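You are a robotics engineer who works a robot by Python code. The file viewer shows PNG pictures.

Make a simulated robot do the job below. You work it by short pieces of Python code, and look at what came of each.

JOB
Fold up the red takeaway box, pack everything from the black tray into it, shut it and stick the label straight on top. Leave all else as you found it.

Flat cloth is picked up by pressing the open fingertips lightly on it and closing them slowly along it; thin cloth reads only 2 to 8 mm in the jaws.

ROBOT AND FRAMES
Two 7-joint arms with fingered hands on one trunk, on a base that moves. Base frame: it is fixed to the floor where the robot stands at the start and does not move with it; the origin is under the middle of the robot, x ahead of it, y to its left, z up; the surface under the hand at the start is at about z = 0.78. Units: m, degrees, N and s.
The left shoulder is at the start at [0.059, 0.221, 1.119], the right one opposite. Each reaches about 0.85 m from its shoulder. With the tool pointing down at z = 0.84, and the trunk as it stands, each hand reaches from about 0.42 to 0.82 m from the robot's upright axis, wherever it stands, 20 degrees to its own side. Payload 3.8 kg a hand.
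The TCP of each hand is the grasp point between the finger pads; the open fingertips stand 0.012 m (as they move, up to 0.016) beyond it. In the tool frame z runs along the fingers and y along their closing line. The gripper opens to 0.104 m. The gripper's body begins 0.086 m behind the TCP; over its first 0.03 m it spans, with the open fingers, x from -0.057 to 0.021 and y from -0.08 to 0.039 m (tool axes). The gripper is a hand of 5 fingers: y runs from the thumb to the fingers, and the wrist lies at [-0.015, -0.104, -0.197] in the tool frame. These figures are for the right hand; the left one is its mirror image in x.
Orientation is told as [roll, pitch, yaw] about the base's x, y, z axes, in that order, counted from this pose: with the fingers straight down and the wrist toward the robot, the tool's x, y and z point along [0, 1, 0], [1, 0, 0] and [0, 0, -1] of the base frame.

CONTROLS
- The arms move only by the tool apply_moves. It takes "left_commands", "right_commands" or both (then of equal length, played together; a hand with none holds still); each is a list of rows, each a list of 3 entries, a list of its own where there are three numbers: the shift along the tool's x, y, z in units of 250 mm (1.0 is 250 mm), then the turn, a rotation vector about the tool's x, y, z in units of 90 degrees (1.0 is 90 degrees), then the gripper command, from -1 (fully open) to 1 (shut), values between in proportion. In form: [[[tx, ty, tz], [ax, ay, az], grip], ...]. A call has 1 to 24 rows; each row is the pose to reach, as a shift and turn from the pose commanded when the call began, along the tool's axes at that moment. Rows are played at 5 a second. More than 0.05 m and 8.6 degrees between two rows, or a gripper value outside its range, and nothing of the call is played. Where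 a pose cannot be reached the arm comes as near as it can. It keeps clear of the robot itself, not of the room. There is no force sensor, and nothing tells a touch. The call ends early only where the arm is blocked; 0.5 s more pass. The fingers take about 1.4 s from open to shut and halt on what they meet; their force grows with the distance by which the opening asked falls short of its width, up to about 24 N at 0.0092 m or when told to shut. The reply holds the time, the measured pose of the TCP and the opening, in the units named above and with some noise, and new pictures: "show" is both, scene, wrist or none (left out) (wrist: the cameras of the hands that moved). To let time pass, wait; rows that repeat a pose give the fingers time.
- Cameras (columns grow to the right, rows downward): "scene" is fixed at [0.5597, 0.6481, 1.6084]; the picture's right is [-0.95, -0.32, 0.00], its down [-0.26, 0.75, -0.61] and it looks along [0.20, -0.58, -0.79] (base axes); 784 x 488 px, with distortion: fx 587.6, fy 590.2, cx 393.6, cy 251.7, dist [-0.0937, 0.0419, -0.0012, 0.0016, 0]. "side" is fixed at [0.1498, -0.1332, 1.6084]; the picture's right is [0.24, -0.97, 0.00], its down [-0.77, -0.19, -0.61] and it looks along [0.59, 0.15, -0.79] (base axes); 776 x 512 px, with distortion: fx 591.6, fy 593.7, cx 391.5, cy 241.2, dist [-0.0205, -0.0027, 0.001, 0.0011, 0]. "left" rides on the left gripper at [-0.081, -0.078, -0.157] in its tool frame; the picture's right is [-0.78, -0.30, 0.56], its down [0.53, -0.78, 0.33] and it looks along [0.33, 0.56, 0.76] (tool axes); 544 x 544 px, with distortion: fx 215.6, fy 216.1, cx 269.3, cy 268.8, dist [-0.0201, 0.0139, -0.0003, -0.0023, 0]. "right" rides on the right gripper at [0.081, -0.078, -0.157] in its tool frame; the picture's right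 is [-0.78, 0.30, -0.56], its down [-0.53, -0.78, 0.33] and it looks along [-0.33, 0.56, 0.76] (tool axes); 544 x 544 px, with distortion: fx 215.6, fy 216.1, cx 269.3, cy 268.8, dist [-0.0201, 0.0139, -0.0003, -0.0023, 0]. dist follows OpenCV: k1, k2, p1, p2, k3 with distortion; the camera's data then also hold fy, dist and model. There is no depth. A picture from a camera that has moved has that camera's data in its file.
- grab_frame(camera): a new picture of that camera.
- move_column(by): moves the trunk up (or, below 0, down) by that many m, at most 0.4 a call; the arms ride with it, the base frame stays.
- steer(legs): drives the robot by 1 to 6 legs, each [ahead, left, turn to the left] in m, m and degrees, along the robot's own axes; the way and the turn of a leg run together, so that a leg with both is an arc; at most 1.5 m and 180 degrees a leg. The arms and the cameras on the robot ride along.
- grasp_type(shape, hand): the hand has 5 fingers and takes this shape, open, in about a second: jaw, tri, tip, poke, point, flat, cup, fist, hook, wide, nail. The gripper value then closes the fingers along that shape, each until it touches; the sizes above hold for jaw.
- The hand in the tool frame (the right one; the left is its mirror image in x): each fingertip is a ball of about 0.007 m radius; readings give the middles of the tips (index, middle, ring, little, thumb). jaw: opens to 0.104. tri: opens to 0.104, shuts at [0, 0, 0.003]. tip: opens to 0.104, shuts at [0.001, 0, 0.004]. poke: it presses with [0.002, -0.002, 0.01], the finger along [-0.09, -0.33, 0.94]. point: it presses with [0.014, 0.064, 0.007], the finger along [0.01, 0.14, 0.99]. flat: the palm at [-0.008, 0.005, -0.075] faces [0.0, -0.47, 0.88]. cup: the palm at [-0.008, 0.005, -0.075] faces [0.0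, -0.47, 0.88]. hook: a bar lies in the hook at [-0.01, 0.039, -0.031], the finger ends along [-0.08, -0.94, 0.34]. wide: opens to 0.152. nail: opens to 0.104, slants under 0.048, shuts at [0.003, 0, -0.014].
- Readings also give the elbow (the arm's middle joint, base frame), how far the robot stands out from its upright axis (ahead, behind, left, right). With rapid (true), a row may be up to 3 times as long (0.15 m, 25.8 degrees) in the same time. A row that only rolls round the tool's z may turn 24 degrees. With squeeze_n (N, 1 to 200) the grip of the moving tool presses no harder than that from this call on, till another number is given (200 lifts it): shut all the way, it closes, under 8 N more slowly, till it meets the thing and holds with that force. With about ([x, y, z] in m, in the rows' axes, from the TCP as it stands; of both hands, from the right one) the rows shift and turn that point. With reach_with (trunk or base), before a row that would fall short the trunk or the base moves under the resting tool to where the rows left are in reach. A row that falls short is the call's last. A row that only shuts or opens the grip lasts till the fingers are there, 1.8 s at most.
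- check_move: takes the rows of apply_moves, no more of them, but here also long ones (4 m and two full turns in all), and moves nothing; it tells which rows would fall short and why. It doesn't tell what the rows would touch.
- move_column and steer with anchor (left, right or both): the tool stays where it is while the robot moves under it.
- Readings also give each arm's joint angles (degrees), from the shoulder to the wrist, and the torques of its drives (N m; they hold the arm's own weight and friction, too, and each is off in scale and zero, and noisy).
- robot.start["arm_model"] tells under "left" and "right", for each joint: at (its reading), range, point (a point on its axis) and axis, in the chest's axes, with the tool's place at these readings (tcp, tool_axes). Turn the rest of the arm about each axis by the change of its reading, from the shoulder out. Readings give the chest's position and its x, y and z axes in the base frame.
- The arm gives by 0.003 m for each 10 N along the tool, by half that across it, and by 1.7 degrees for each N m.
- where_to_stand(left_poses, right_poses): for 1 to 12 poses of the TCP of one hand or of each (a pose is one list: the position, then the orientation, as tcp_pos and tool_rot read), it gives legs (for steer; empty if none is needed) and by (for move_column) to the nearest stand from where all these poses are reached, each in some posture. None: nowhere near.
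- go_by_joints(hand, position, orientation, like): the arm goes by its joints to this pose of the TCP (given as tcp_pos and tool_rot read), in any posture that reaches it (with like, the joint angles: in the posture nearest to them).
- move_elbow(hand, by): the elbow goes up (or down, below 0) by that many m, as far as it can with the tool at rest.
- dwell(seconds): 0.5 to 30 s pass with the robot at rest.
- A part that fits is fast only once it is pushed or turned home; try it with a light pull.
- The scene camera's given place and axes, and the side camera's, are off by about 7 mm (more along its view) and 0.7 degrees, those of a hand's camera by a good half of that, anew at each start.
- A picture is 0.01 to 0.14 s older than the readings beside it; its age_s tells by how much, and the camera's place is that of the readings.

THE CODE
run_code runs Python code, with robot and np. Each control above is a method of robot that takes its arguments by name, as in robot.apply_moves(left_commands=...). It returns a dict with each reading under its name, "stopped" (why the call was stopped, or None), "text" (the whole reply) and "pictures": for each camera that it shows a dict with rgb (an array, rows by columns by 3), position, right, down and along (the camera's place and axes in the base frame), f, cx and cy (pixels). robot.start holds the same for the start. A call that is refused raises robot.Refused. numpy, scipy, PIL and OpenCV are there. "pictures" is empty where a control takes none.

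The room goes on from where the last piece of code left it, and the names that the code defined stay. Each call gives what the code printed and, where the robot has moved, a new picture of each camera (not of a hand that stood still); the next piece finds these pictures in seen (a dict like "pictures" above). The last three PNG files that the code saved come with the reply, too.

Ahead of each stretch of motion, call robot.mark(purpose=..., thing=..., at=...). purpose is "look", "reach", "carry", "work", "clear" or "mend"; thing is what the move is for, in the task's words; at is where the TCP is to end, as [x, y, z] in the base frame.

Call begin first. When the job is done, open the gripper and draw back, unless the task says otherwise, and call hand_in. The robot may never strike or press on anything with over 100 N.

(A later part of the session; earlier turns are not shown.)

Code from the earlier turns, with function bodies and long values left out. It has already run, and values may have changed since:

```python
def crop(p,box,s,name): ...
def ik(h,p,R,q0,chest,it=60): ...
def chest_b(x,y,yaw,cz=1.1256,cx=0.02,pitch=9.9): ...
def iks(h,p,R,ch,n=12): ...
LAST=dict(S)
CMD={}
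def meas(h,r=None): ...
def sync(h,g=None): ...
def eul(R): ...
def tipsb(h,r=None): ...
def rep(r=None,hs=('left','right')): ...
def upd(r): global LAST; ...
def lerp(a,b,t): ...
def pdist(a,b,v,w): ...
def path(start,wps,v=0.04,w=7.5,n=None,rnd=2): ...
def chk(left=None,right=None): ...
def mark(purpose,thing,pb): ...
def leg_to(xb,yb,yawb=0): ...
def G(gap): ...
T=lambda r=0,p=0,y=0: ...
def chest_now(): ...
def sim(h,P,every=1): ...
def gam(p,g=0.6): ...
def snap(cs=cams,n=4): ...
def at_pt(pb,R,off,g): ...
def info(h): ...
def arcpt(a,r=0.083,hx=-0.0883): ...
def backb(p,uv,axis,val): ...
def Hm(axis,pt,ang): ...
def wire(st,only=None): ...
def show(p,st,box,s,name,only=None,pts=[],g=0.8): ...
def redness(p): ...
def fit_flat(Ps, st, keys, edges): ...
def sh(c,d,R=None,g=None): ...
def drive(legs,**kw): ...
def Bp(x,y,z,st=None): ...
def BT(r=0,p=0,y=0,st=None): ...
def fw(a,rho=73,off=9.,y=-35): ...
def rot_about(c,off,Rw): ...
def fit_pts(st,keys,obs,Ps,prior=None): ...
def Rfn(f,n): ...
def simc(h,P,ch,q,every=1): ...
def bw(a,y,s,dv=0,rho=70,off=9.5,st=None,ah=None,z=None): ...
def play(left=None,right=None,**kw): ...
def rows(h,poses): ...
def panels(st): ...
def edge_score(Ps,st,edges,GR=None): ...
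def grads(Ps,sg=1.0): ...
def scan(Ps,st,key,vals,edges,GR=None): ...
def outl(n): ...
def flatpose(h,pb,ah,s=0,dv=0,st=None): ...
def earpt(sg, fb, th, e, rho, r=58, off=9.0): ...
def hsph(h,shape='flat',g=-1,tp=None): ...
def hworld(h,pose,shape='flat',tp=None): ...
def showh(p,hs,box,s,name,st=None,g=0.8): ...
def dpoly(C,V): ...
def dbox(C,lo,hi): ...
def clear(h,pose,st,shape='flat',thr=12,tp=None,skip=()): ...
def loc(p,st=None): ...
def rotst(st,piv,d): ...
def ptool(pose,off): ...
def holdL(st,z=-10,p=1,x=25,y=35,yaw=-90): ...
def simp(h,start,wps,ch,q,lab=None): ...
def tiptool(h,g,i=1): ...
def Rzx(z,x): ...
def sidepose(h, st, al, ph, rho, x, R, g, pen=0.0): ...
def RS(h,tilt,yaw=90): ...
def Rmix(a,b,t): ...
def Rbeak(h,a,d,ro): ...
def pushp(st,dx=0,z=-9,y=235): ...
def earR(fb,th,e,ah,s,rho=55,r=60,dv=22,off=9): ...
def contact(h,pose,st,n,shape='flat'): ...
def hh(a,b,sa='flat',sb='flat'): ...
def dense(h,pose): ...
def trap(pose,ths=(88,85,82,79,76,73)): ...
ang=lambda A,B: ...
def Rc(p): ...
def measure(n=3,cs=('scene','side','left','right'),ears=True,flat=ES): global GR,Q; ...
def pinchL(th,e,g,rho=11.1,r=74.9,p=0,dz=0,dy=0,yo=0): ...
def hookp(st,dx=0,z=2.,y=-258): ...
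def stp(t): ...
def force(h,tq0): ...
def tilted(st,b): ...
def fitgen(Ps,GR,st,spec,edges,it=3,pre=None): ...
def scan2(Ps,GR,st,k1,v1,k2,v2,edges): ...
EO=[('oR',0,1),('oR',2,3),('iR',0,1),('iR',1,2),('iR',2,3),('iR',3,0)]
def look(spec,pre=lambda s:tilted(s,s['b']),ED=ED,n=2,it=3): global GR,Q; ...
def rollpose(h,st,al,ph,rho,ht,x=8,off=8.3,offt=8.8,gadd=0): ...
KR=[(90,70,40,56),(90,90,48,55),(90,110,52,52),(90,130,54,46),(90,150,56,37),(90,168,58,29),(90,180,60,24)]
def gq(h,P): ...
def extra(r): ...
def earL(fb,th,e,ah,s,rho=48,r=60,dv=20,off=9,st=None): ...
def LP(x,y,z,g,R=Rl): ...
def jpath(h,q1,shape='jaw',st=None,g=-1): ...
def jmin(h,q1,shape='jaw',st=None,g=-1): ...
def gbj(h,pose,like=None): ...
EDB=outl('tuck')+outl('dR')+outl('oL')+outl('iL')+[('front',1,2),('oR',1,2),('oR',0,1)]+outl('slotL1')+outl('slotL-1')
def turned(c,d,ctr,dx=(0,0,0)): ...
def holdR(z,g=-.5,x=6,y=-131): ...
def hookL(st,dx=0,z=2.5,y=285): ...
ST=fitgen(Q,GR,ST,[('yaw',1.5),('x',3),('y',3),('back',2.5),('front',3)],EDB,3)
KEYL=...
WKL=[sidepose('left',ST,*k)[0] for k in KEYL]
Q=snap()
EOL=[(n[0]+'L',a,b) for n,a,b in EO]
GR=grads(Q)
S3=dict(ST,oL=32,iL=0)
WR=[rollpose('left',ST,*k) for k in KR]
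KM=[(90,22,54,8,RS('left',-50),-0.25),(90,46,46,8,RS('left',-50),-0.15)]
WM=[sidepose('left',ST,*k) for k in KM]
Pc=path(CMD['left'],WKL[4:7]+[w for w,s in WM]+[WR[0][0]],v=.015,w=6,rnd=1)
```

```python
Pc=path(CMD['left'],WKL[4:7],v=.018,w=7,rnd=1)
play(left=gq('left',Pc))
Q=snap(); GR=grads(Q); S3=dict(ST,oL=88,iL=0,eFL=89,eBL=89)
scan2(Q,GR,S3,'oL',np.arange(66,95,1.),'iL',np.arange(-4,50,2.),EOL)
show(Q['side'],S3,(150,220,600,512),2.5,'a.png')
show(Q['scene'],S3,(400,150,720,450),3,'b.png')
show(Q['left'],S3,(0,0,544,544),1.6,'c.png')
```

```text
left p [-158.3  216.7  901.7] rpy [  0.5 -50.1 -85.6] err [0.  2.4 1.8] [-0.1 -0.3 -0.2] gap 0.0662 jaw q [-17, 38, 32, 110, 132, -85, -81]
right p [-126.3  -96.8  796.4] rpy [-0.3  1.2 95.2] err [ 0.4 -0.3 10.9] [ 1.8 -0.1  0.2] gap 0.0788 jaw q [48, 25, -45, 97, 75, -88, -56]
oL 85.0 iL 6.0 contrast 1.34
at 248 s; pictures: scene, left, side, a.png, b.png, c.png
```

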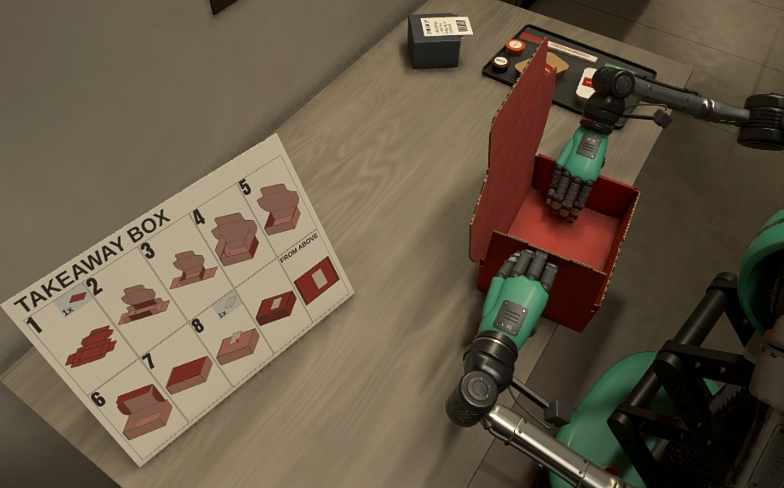

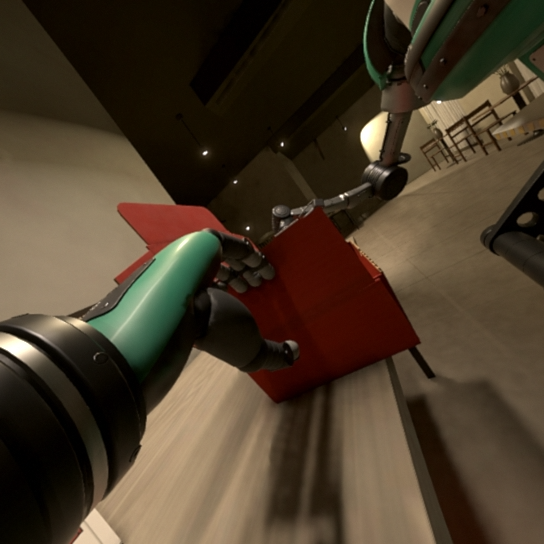

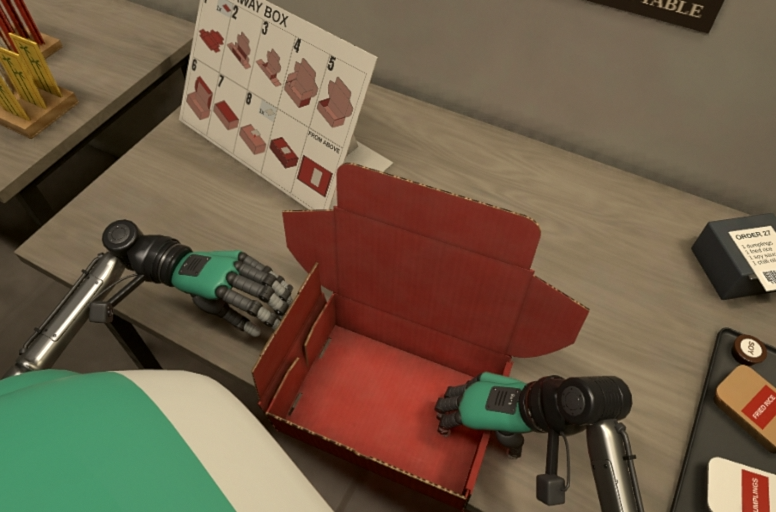

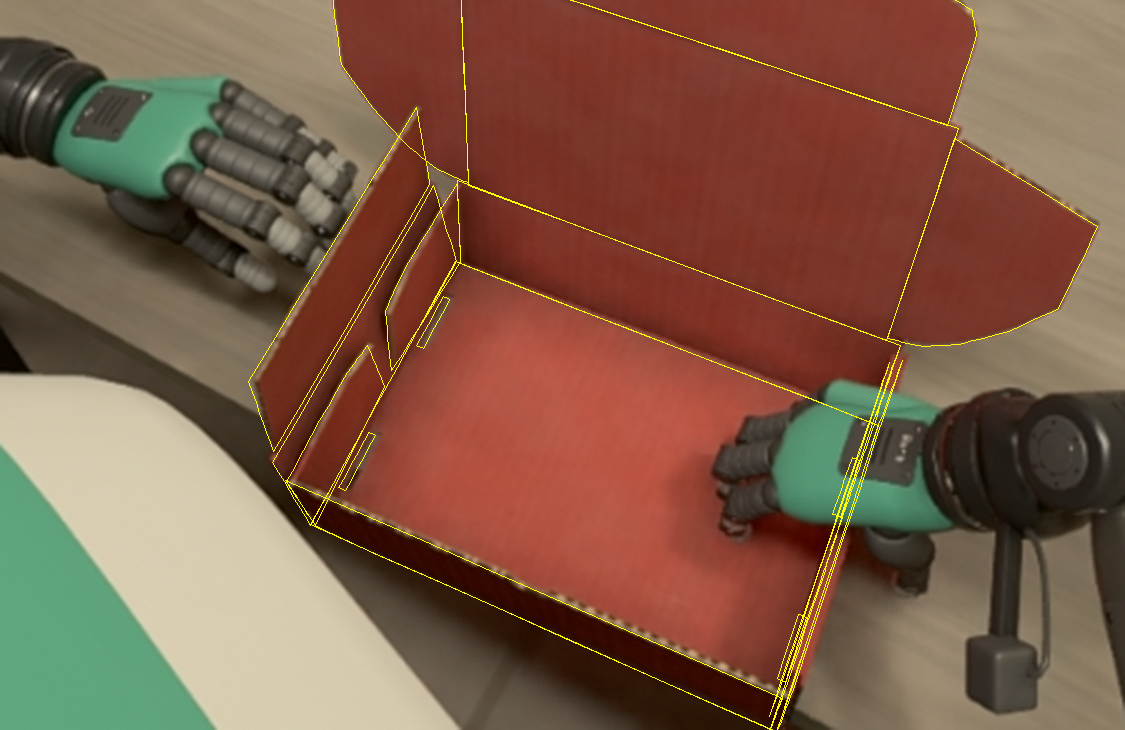

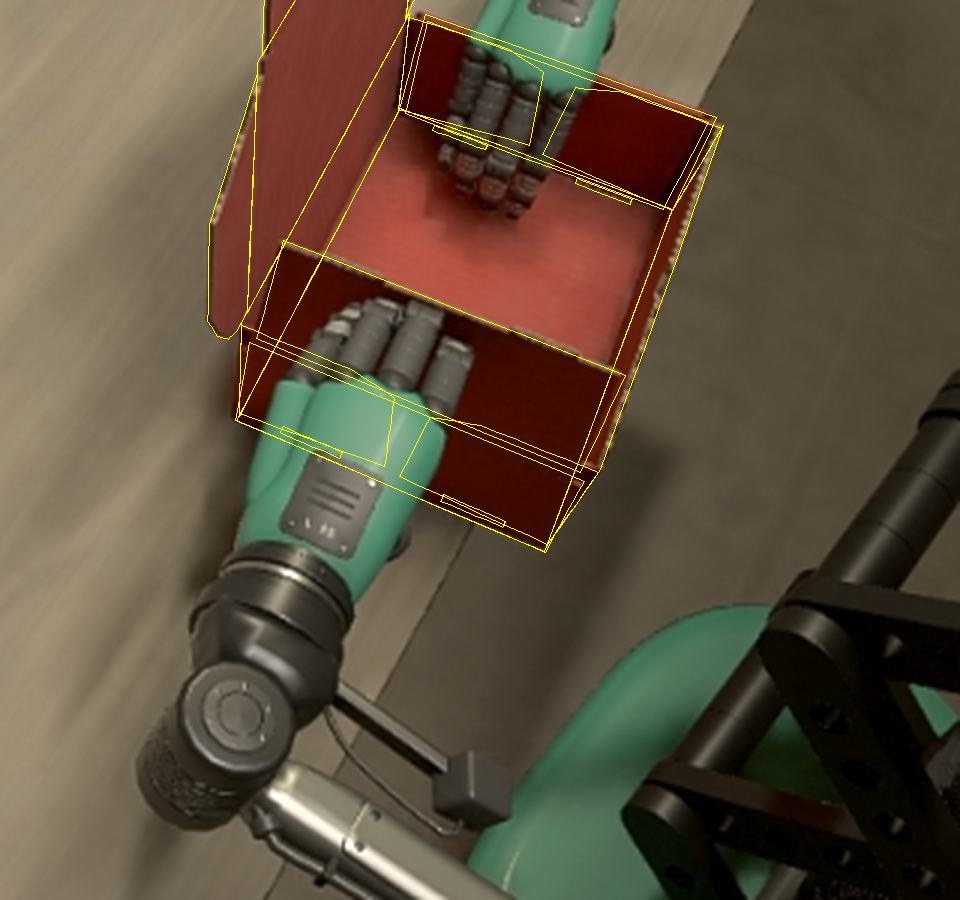

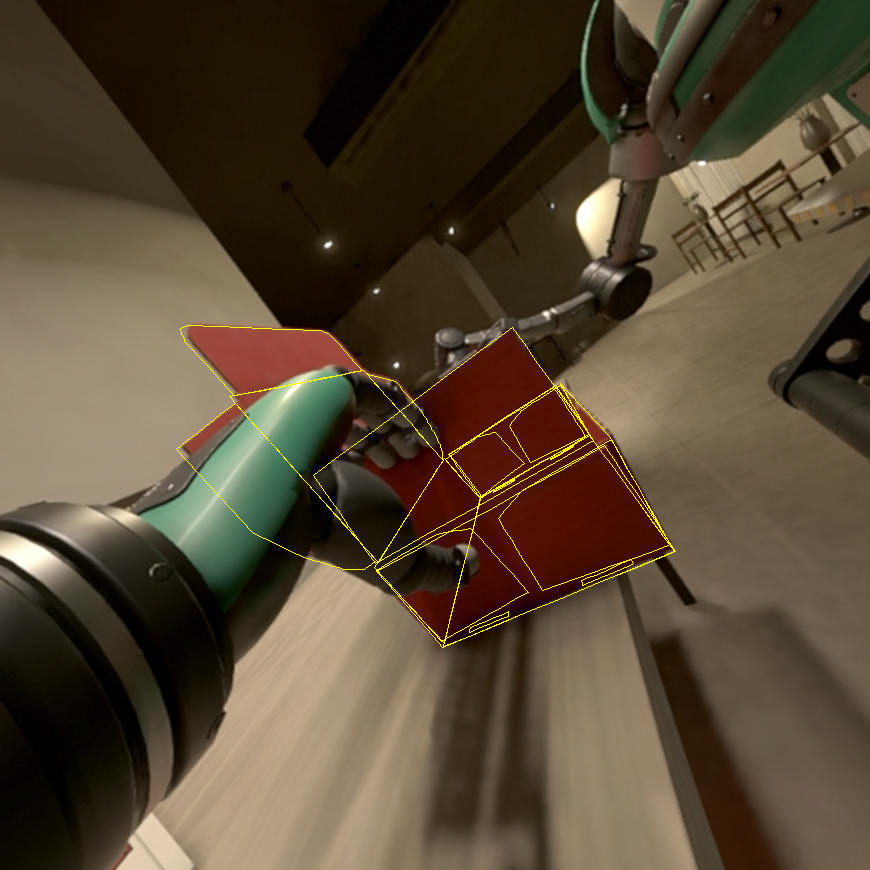

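```python
Pd=path(CMD['left'],[w for w,s in WM]+[w[0] for w in WR[:4]],v=.014,w=6,rnd=1)
print(len(Pd))
mark('work','roll the left inner wall over the ears',WR[-1][0][0])
play(left=gq('left',Pd))
Q=snap(); GR=grads(Q); S3=dict(ST,oL=90,iL=130,eFL=90,eBL=90)
scan2(Q,GR,S3,'oL',np.arange(84,95,1.),'iL',np.arange(100,160,2.),EOL)
info('left')
show(Q['side'],S3,(150,220,600,512),2.5,'a.png')
show(Q['scene'],S3,(400,150,720,450),3,'b.png')
show(Q['left'],S3,(0,0,544,544),1.6,'c.png')
```

```text
11
left p [-152.1  151.7  838. ] rpy [  0.3 -11.2 -85.2] err [0.6 1.5 1.6] [-0.3 -0.3 -0.1] gap 0.0463 jaw q [-12, 59, 13, 127, 98, -67, -54]
right p [-126.9  -96.3  795.5] rpy [-0.4  1.  95.2] err [-0.2  0.1 10. ] [ 2.  -0.2  0.2] gap 0.0787 jaw q [48, 25, -45, 97, 75, -88, -56]
oL 91.0 iL 126.0 contrast 1.12
left tips_tool [[-6.6, 31.0, 4.0], [10.8, 31.6, 3.9], [26.8, 28.2, 0.6], [43.4, 28.6, -12.4], [0.7, -27.8, 3.0]] 
   tips [[-156.1, 120.1, 840.1], [-138.7, 121.0, 840.4], [-123.1, 126.3, 843.0], [-106.8, 129.9, 855.9], [-153.7, 178.4, 829.7]] 
   tq [3.6, 6.26, 5.23, 2.27, 0.25, 0.4, -0.05]
at 251 s; pictures: scene, left, side, a.png, b.png, c.png
```

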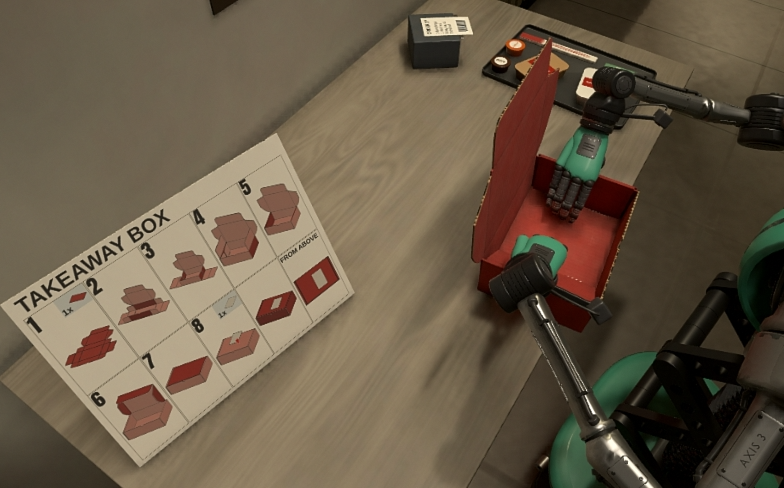

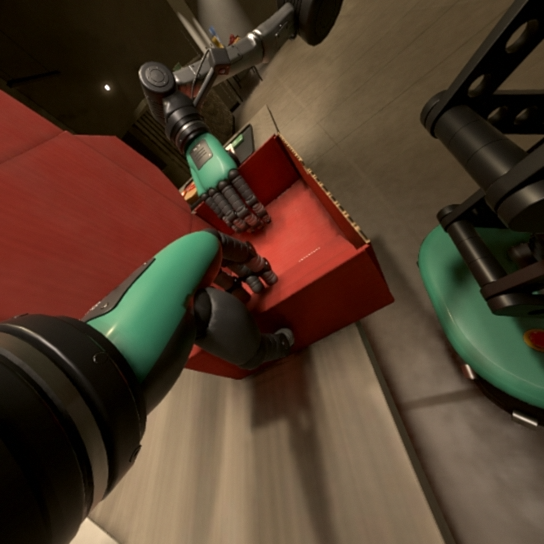

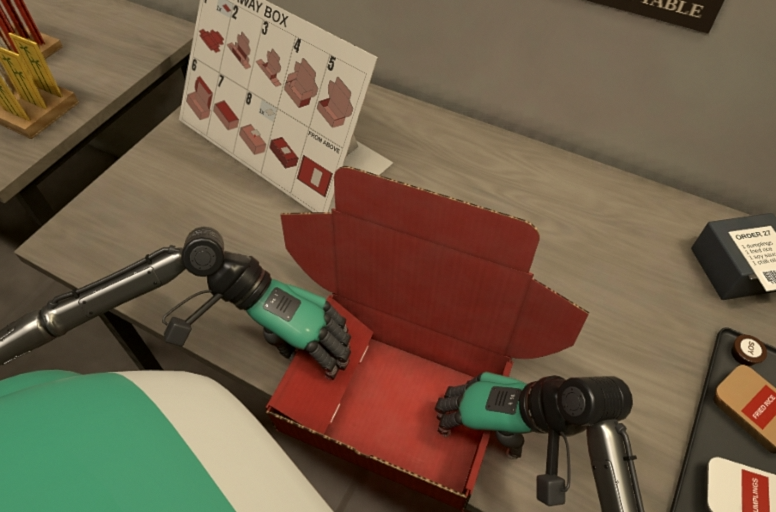

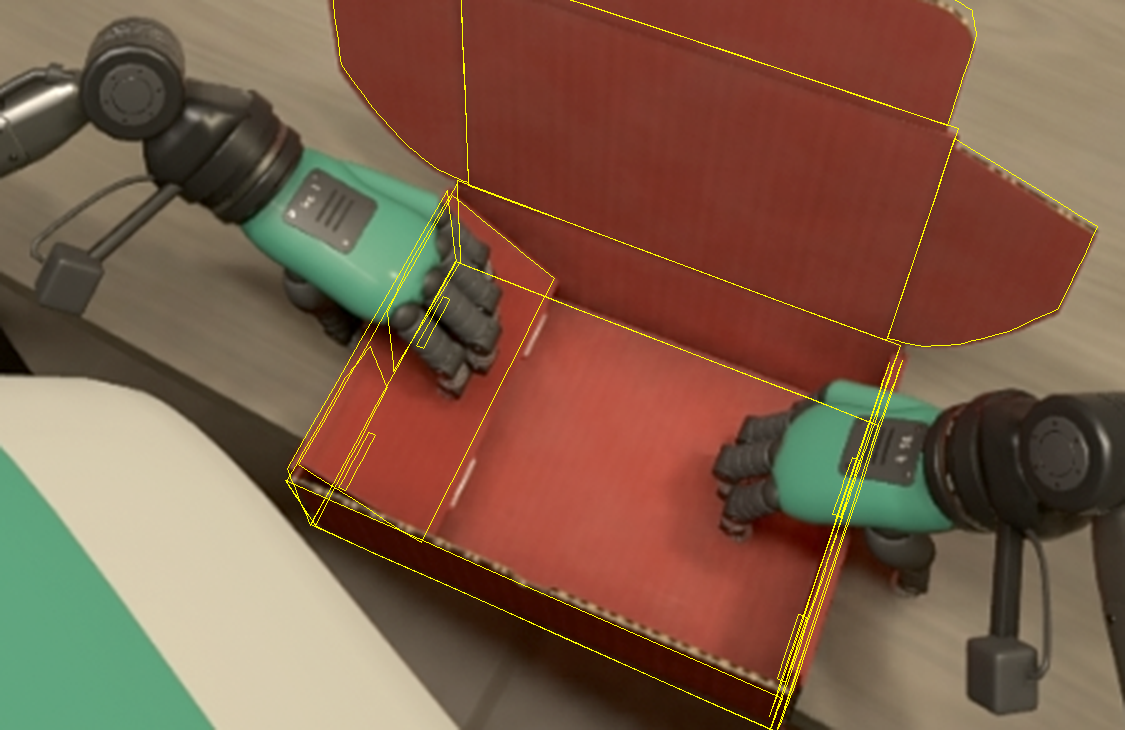

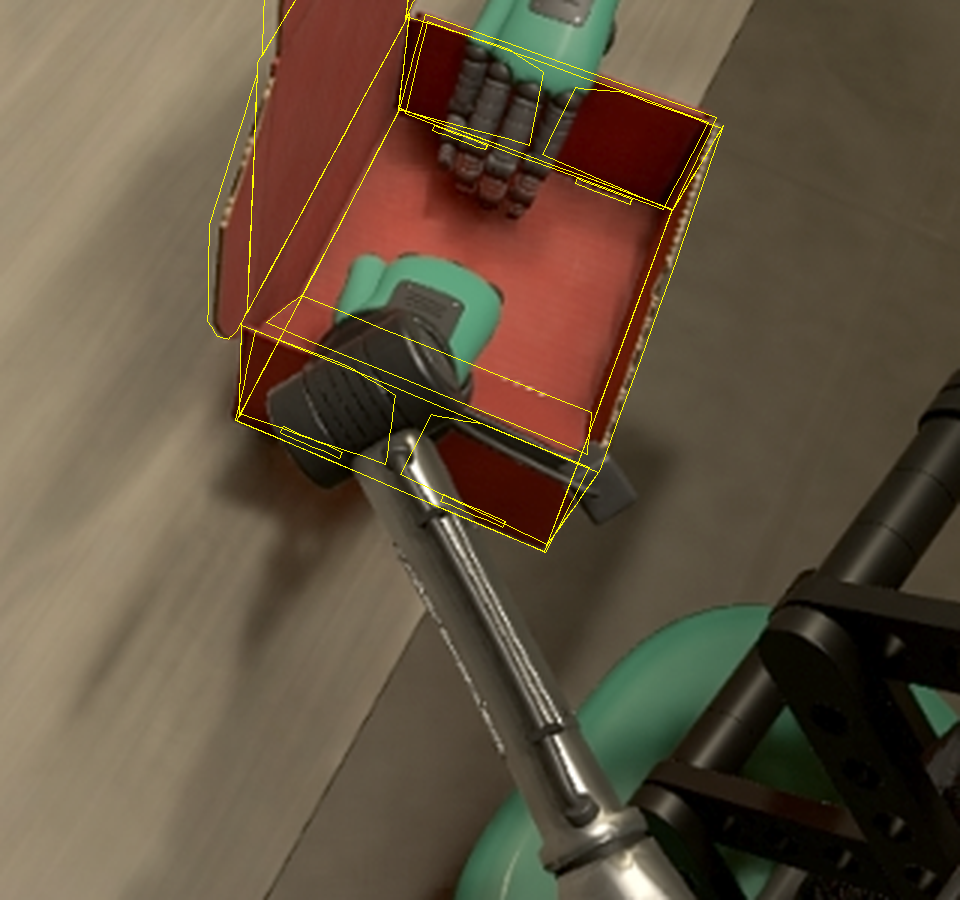

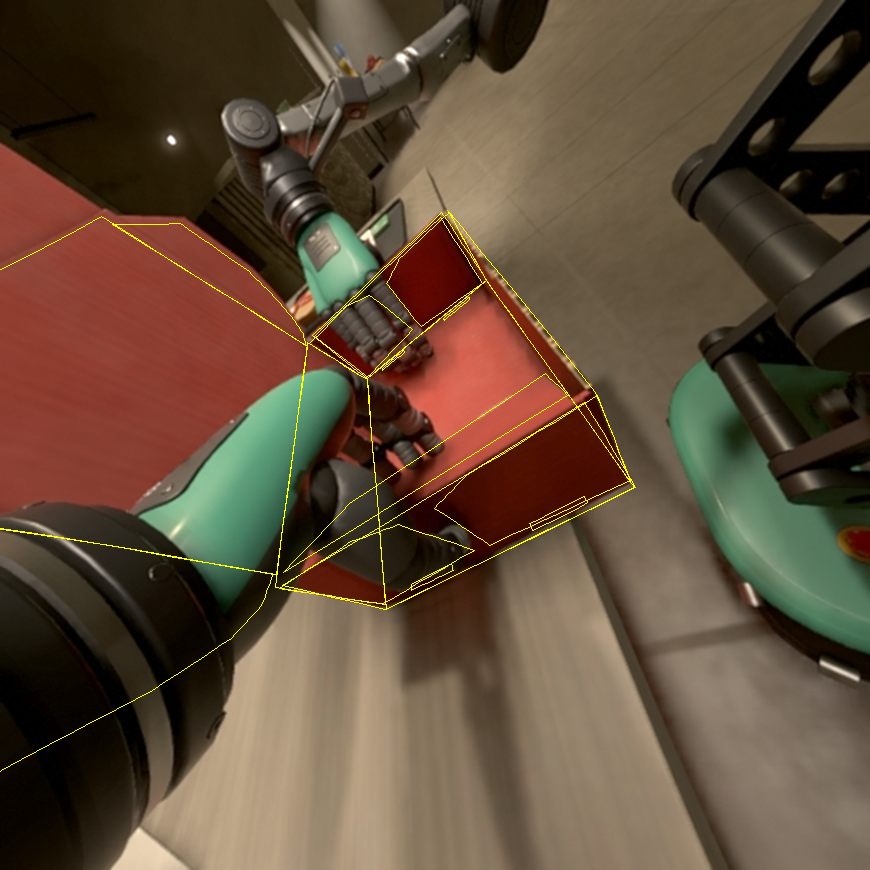

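```python
print(EDB)
E2=[('front',0,1),('front',1,2),('front',2,3),('front',3,0),('oL',3,0),('oL',2,3),('lid',1,2),('tuck',3,4),('iL',1,2)]
S3=dict(S3,oL=90,iL=118,front=88,back=85)
S4=fitgen(Q,GR,S3,[('x',4),('y',4),('yaw',1.5),('roll',2),('front',3),('back',2),('iL',8)],E2,3)
show(Q['side'],S4,(150,220,600,512),2.5,'a.png')
show(Q['scene'],S4,(400,150,720,450),3,'b.png')
show(Q['left'],S4,(150,100,450,400),3,'c.png')
```

```text
[('tuck', 0, 1), ('tuck', 1, 2), ('tuck', 2, 3), ('tuck', 3, 4), ('tuck', 4, 5), ('tuck', 5, 6), ('tuck', 6, 7), ('dR', 0, 1), ('dR', 1, 2), ('dR', 2, 3), ('dR', 3, 4), ('dR', 4, 5), ('dR', 5, 6), ('oL', 0, 1), ('oL', 1, 2), ('oL', 2, 3), ('iL', 0, 1), ('iL', 1, 2), ('iL', 2, 3), ('front', 1, 2), ('oR', 1, 2), ('oR', 0, 1), ('slotL1', 0, 1), ('slotL1', 1, 2), ('slotL1', 2, 3), ('slotL-1', 0, 1), ('slotL-1', 1, 2), ('slotL-1', 2, 3)]
{'x': -137.9, 'y': 33.1, 'yaw': 5.5, 'roll': 0.3, 'front': 85.8, 'back': 84.8, 'iL': 120.7}
at 251 s; pictures: a.png, b.png, c.png
```

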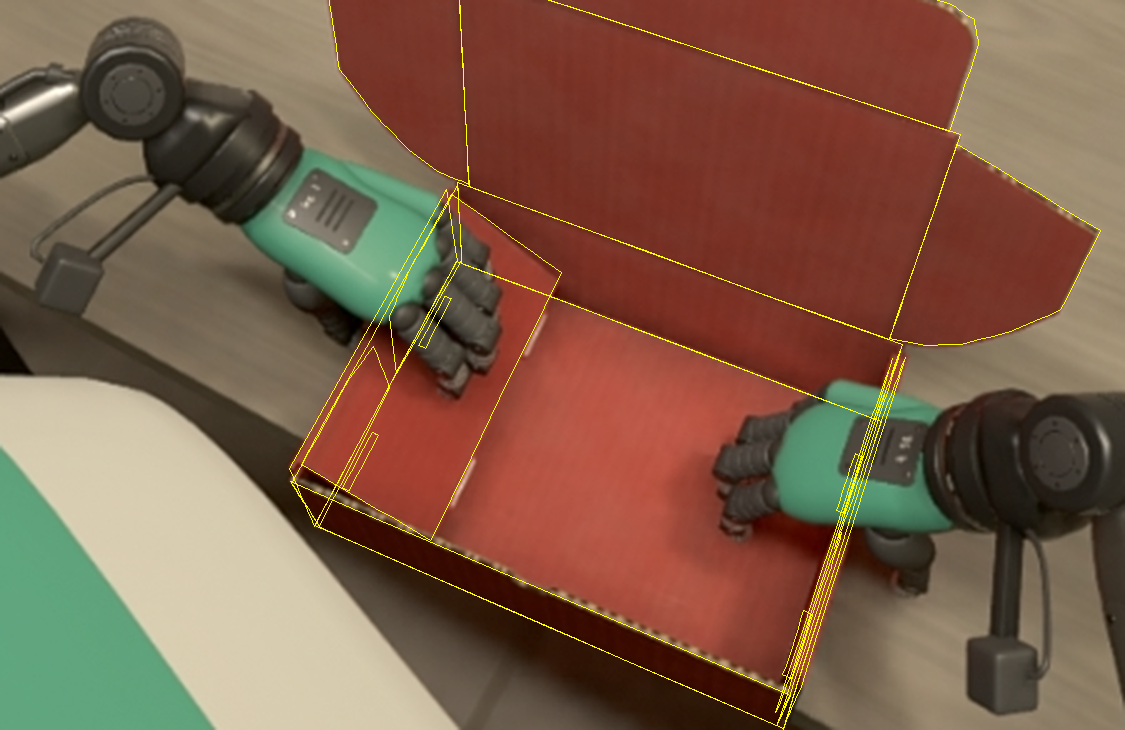

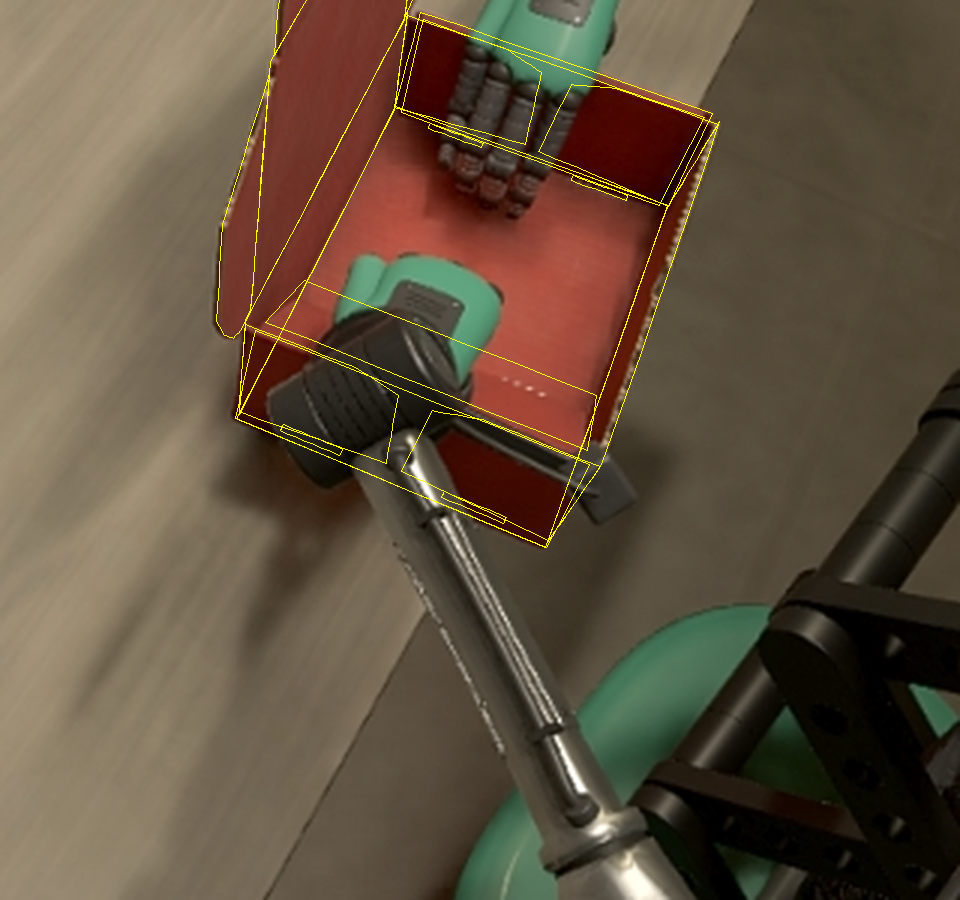

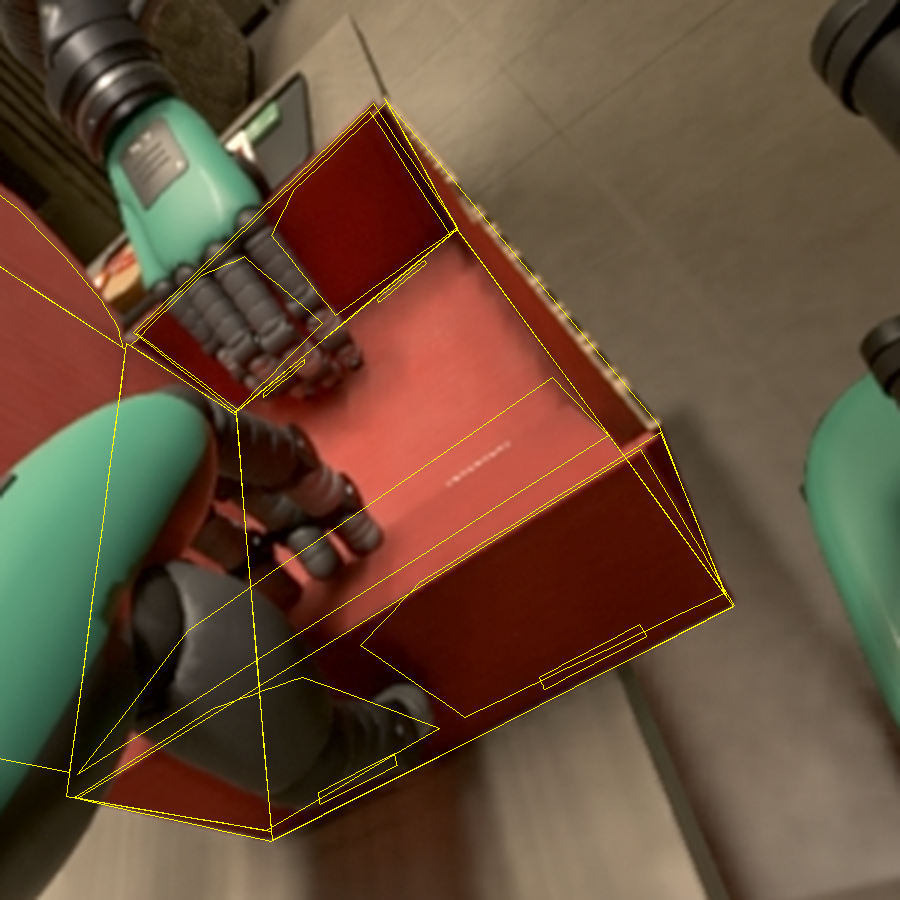

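```python
ST.update(x=-139,y=33.8,yaw=5.1,back=84.8,front=86.5)
WR=[rollpose('left',ST,*k) for k in KR]
Pe=path(CMD['left'],[w[0] for w in WR[4:]],v=.007,w=4,rnd=1); Pe=gq('left',Pe); Pe.append(sh(Pe[-1],[0,0,0],g=1))
print([round(p[2],2) for p in Pe])
play(left=Pe)
upd(robot.dwell(seconds=1.2)); rep(); info('left'); tqL=np.array(LAST['left_joint torques'])
Q=snap()
S3=dict(ST,oL=90,iL=180,eFL=90,eBL=90)
show(Q['side'],S3,(220,260,420,440),5,'a.png')
crop(gam(Q['side'],.7),(220,260,420,440),5,'b.png')
crop(gam(Q['right'],.7),(150,100,450,400),3,'c.png')
```

```text
[np.float64(0.21), np.float64(0.34), np.float64(0.48), np.float64(0.65), np.float64(0.84), 1]
left p [-153.3  165.4  812.3] rpy [  0.2   0.6 -84.9] err [ 0.7 -2.3  4.1] [-0.6 -0.3 -0. ] gap 0.0326 jaw q [-7, 67, 5, 128, 90, -66, -46]
right p [-125.7  -95.4  795.3] rpy [-0.3  1.  95.3] err [1.  1.1 9.8] [ 2.  -0.1  0.3] gap 0.0786 jaw q [48, 25, -45, 97, 75, -88, -56]
left p [-153.4  165.4  812.3] rpy [  0.2   0.6 -84.9] err [ 0.6 -2.3  4.1] [-0.6 -0.3 -0. ] gap 0.0299 jaw q [-7, 67, 5, 128, 90, -66, -46]
right p [-126.1  -95.2  795.4] rpy [-0.3  1.  95.3] err [0.6 1.3 9.9] [ 2.  -0.1  0.3] gap 0.079 jaw q [48, 25, -45, 97, 75, -88, -56]
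left tips_tool [[-6.2, 24.1, 3.8], [10.4, 24.2, 2.8], [27.5, 23.2, 0.4], [43.6, 22.1, -11.7], [-1.3, -11.2, -0.2]] 
   tips [[-157.4, 140.8, 808.2], [-140.9, 142.2, 809.3], [-123.9, 144.7, 811.8], [-108.0, 147.1, 823.9], [-155.7, 176.4, 812.6]] 
   tq [2.25, 8.11, 4.95, 0.06, -1.1, -1.12, -0.09]
at 254 s; pictures: scene, left, side, a.png, b.png, c.png
```

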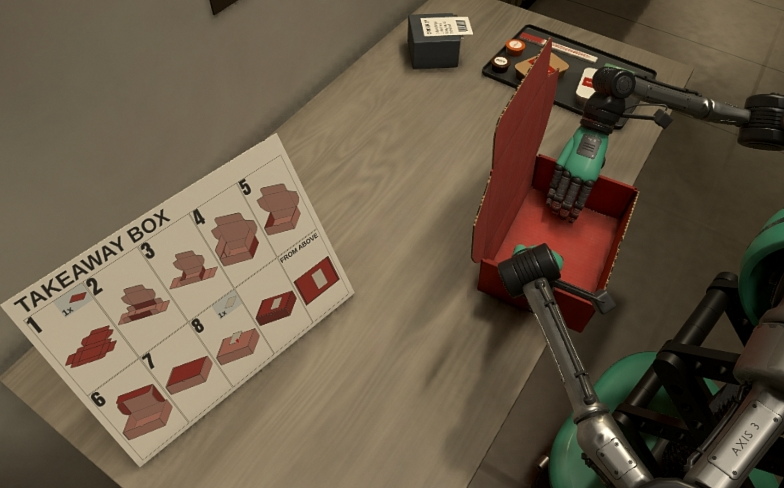

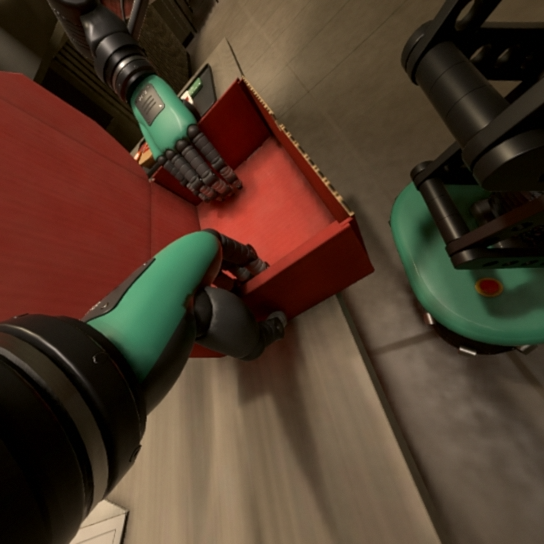

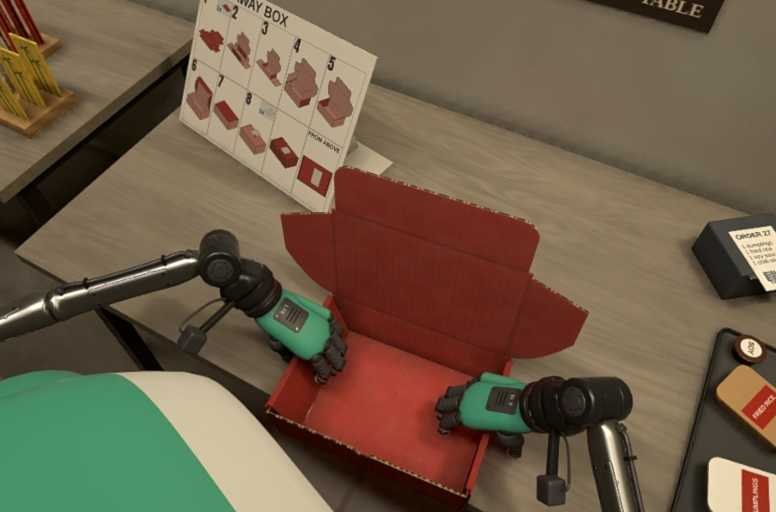

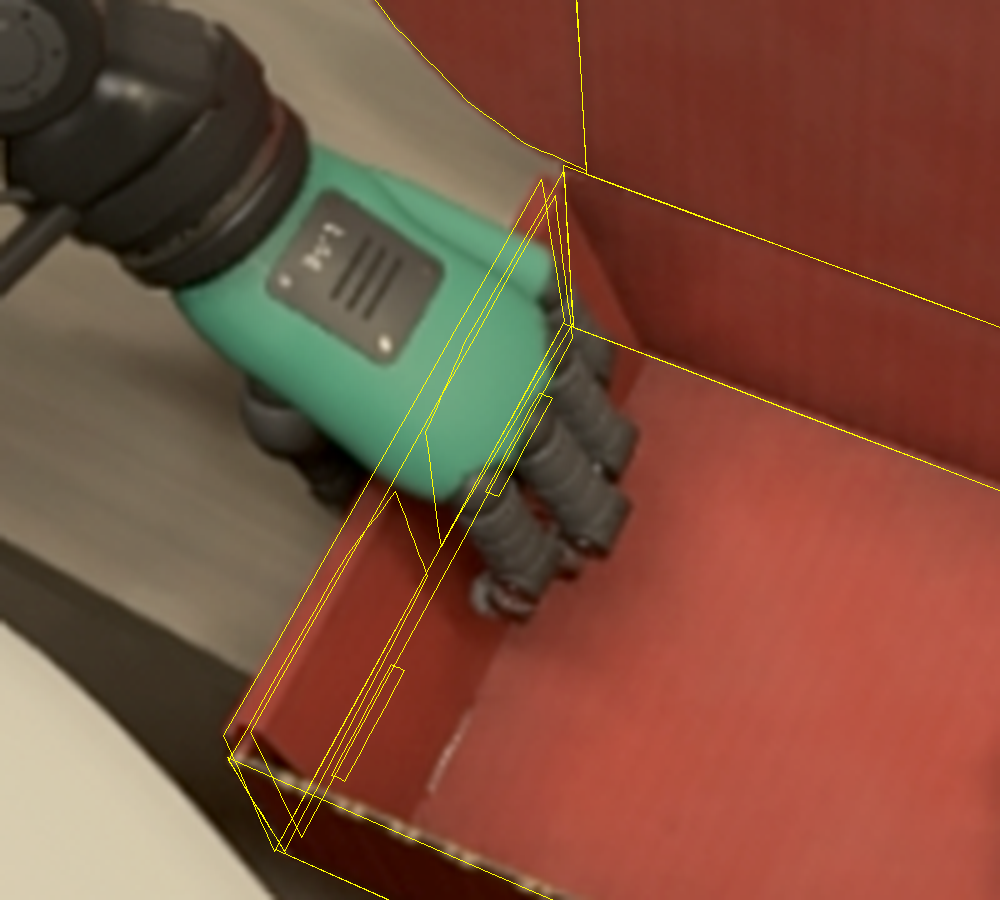

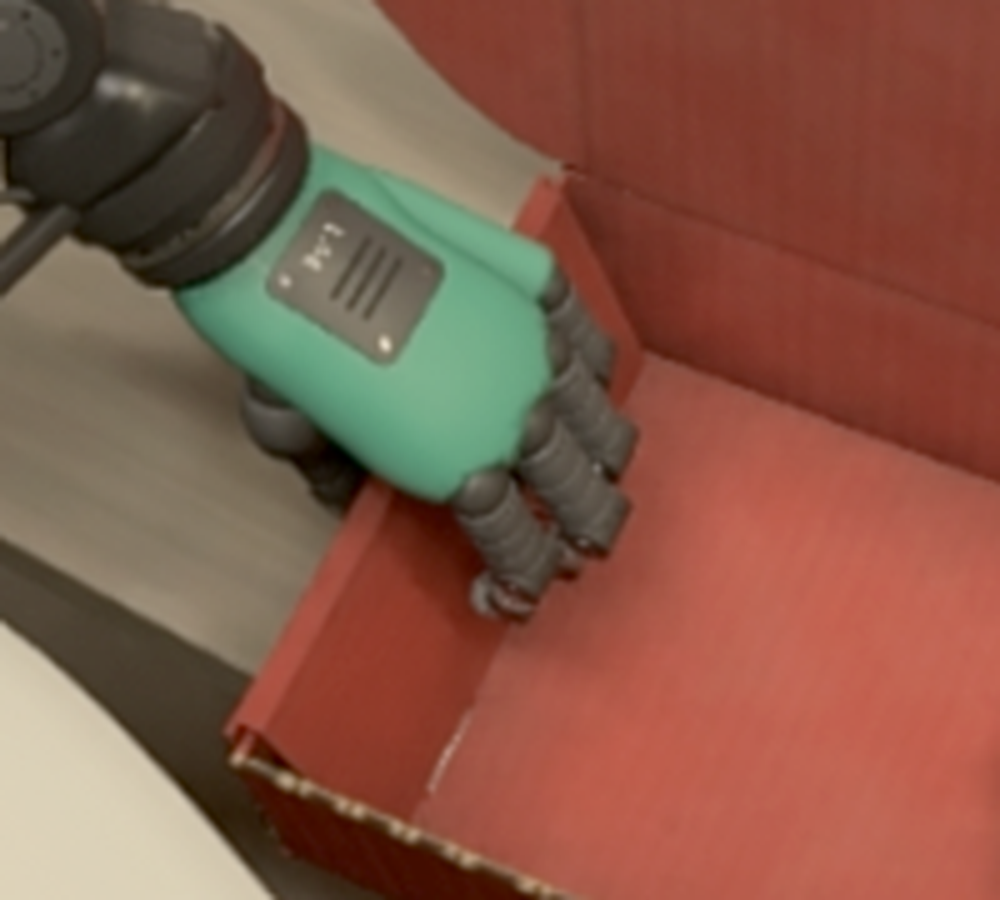

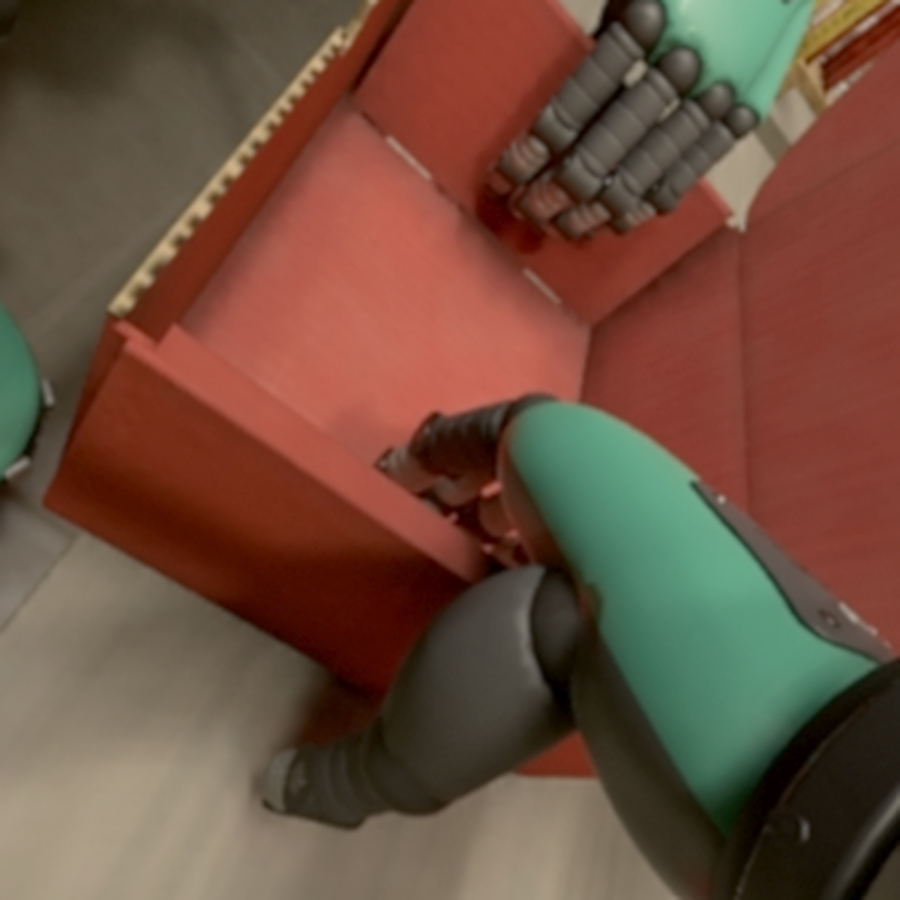

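```python
c=CMD['left']
play(left=[sh(c,[0,-.001,.003]),sh(c,[0,-.001,.006])]+[sh(c,[0,-.001,.006])]*3)
info('left')
Q=snap()
crop(gam(Q['side'],.7),(220,260,420,440),5,'b.png')
crop(gam(Q['right'],.7),(150,100,450,400),3,'c.png')
```

```text
left p [-153.9  168.   814. ] rpy [  0.2   1.  -84.9] err [ 0.1  1.3 -0.2] [-0.2 -0.2 -0. ] gap 0.019 jaw q [-7, 67, 4, 128, 90, -66, -46]
right p [-126.4  -95.4  794.5] rpy [-0.5  1.2 95.3] err [0.3 1.1 9. ] [ 1.8 -0.3  0.3] gap 0.0781 jaw q [48, 25, -45, 97, 75, -88, -56]
left tips_tool [[-5.5, 16.9, 4.1], [10.9, 17.4, 3.0], [26.7, 18.5, -0.4], [42.2, 16.1, -11.2], [-0.9, -8.8, 1.7]] 
   tips [[-157.8, 150.8, 809.6], [-141.5, 151.7, 810.7], [-125.6, 152.0, 814.2], [-110.4, 155.5, 825.1], [-155.5, 176.7, 812.5]] 
   tq [5.8, 7.16, 6.89, 2.65, 0.66, 0.9, -0.05]
at 256 s; pictures: scene, left, side, b.png, c.png
```

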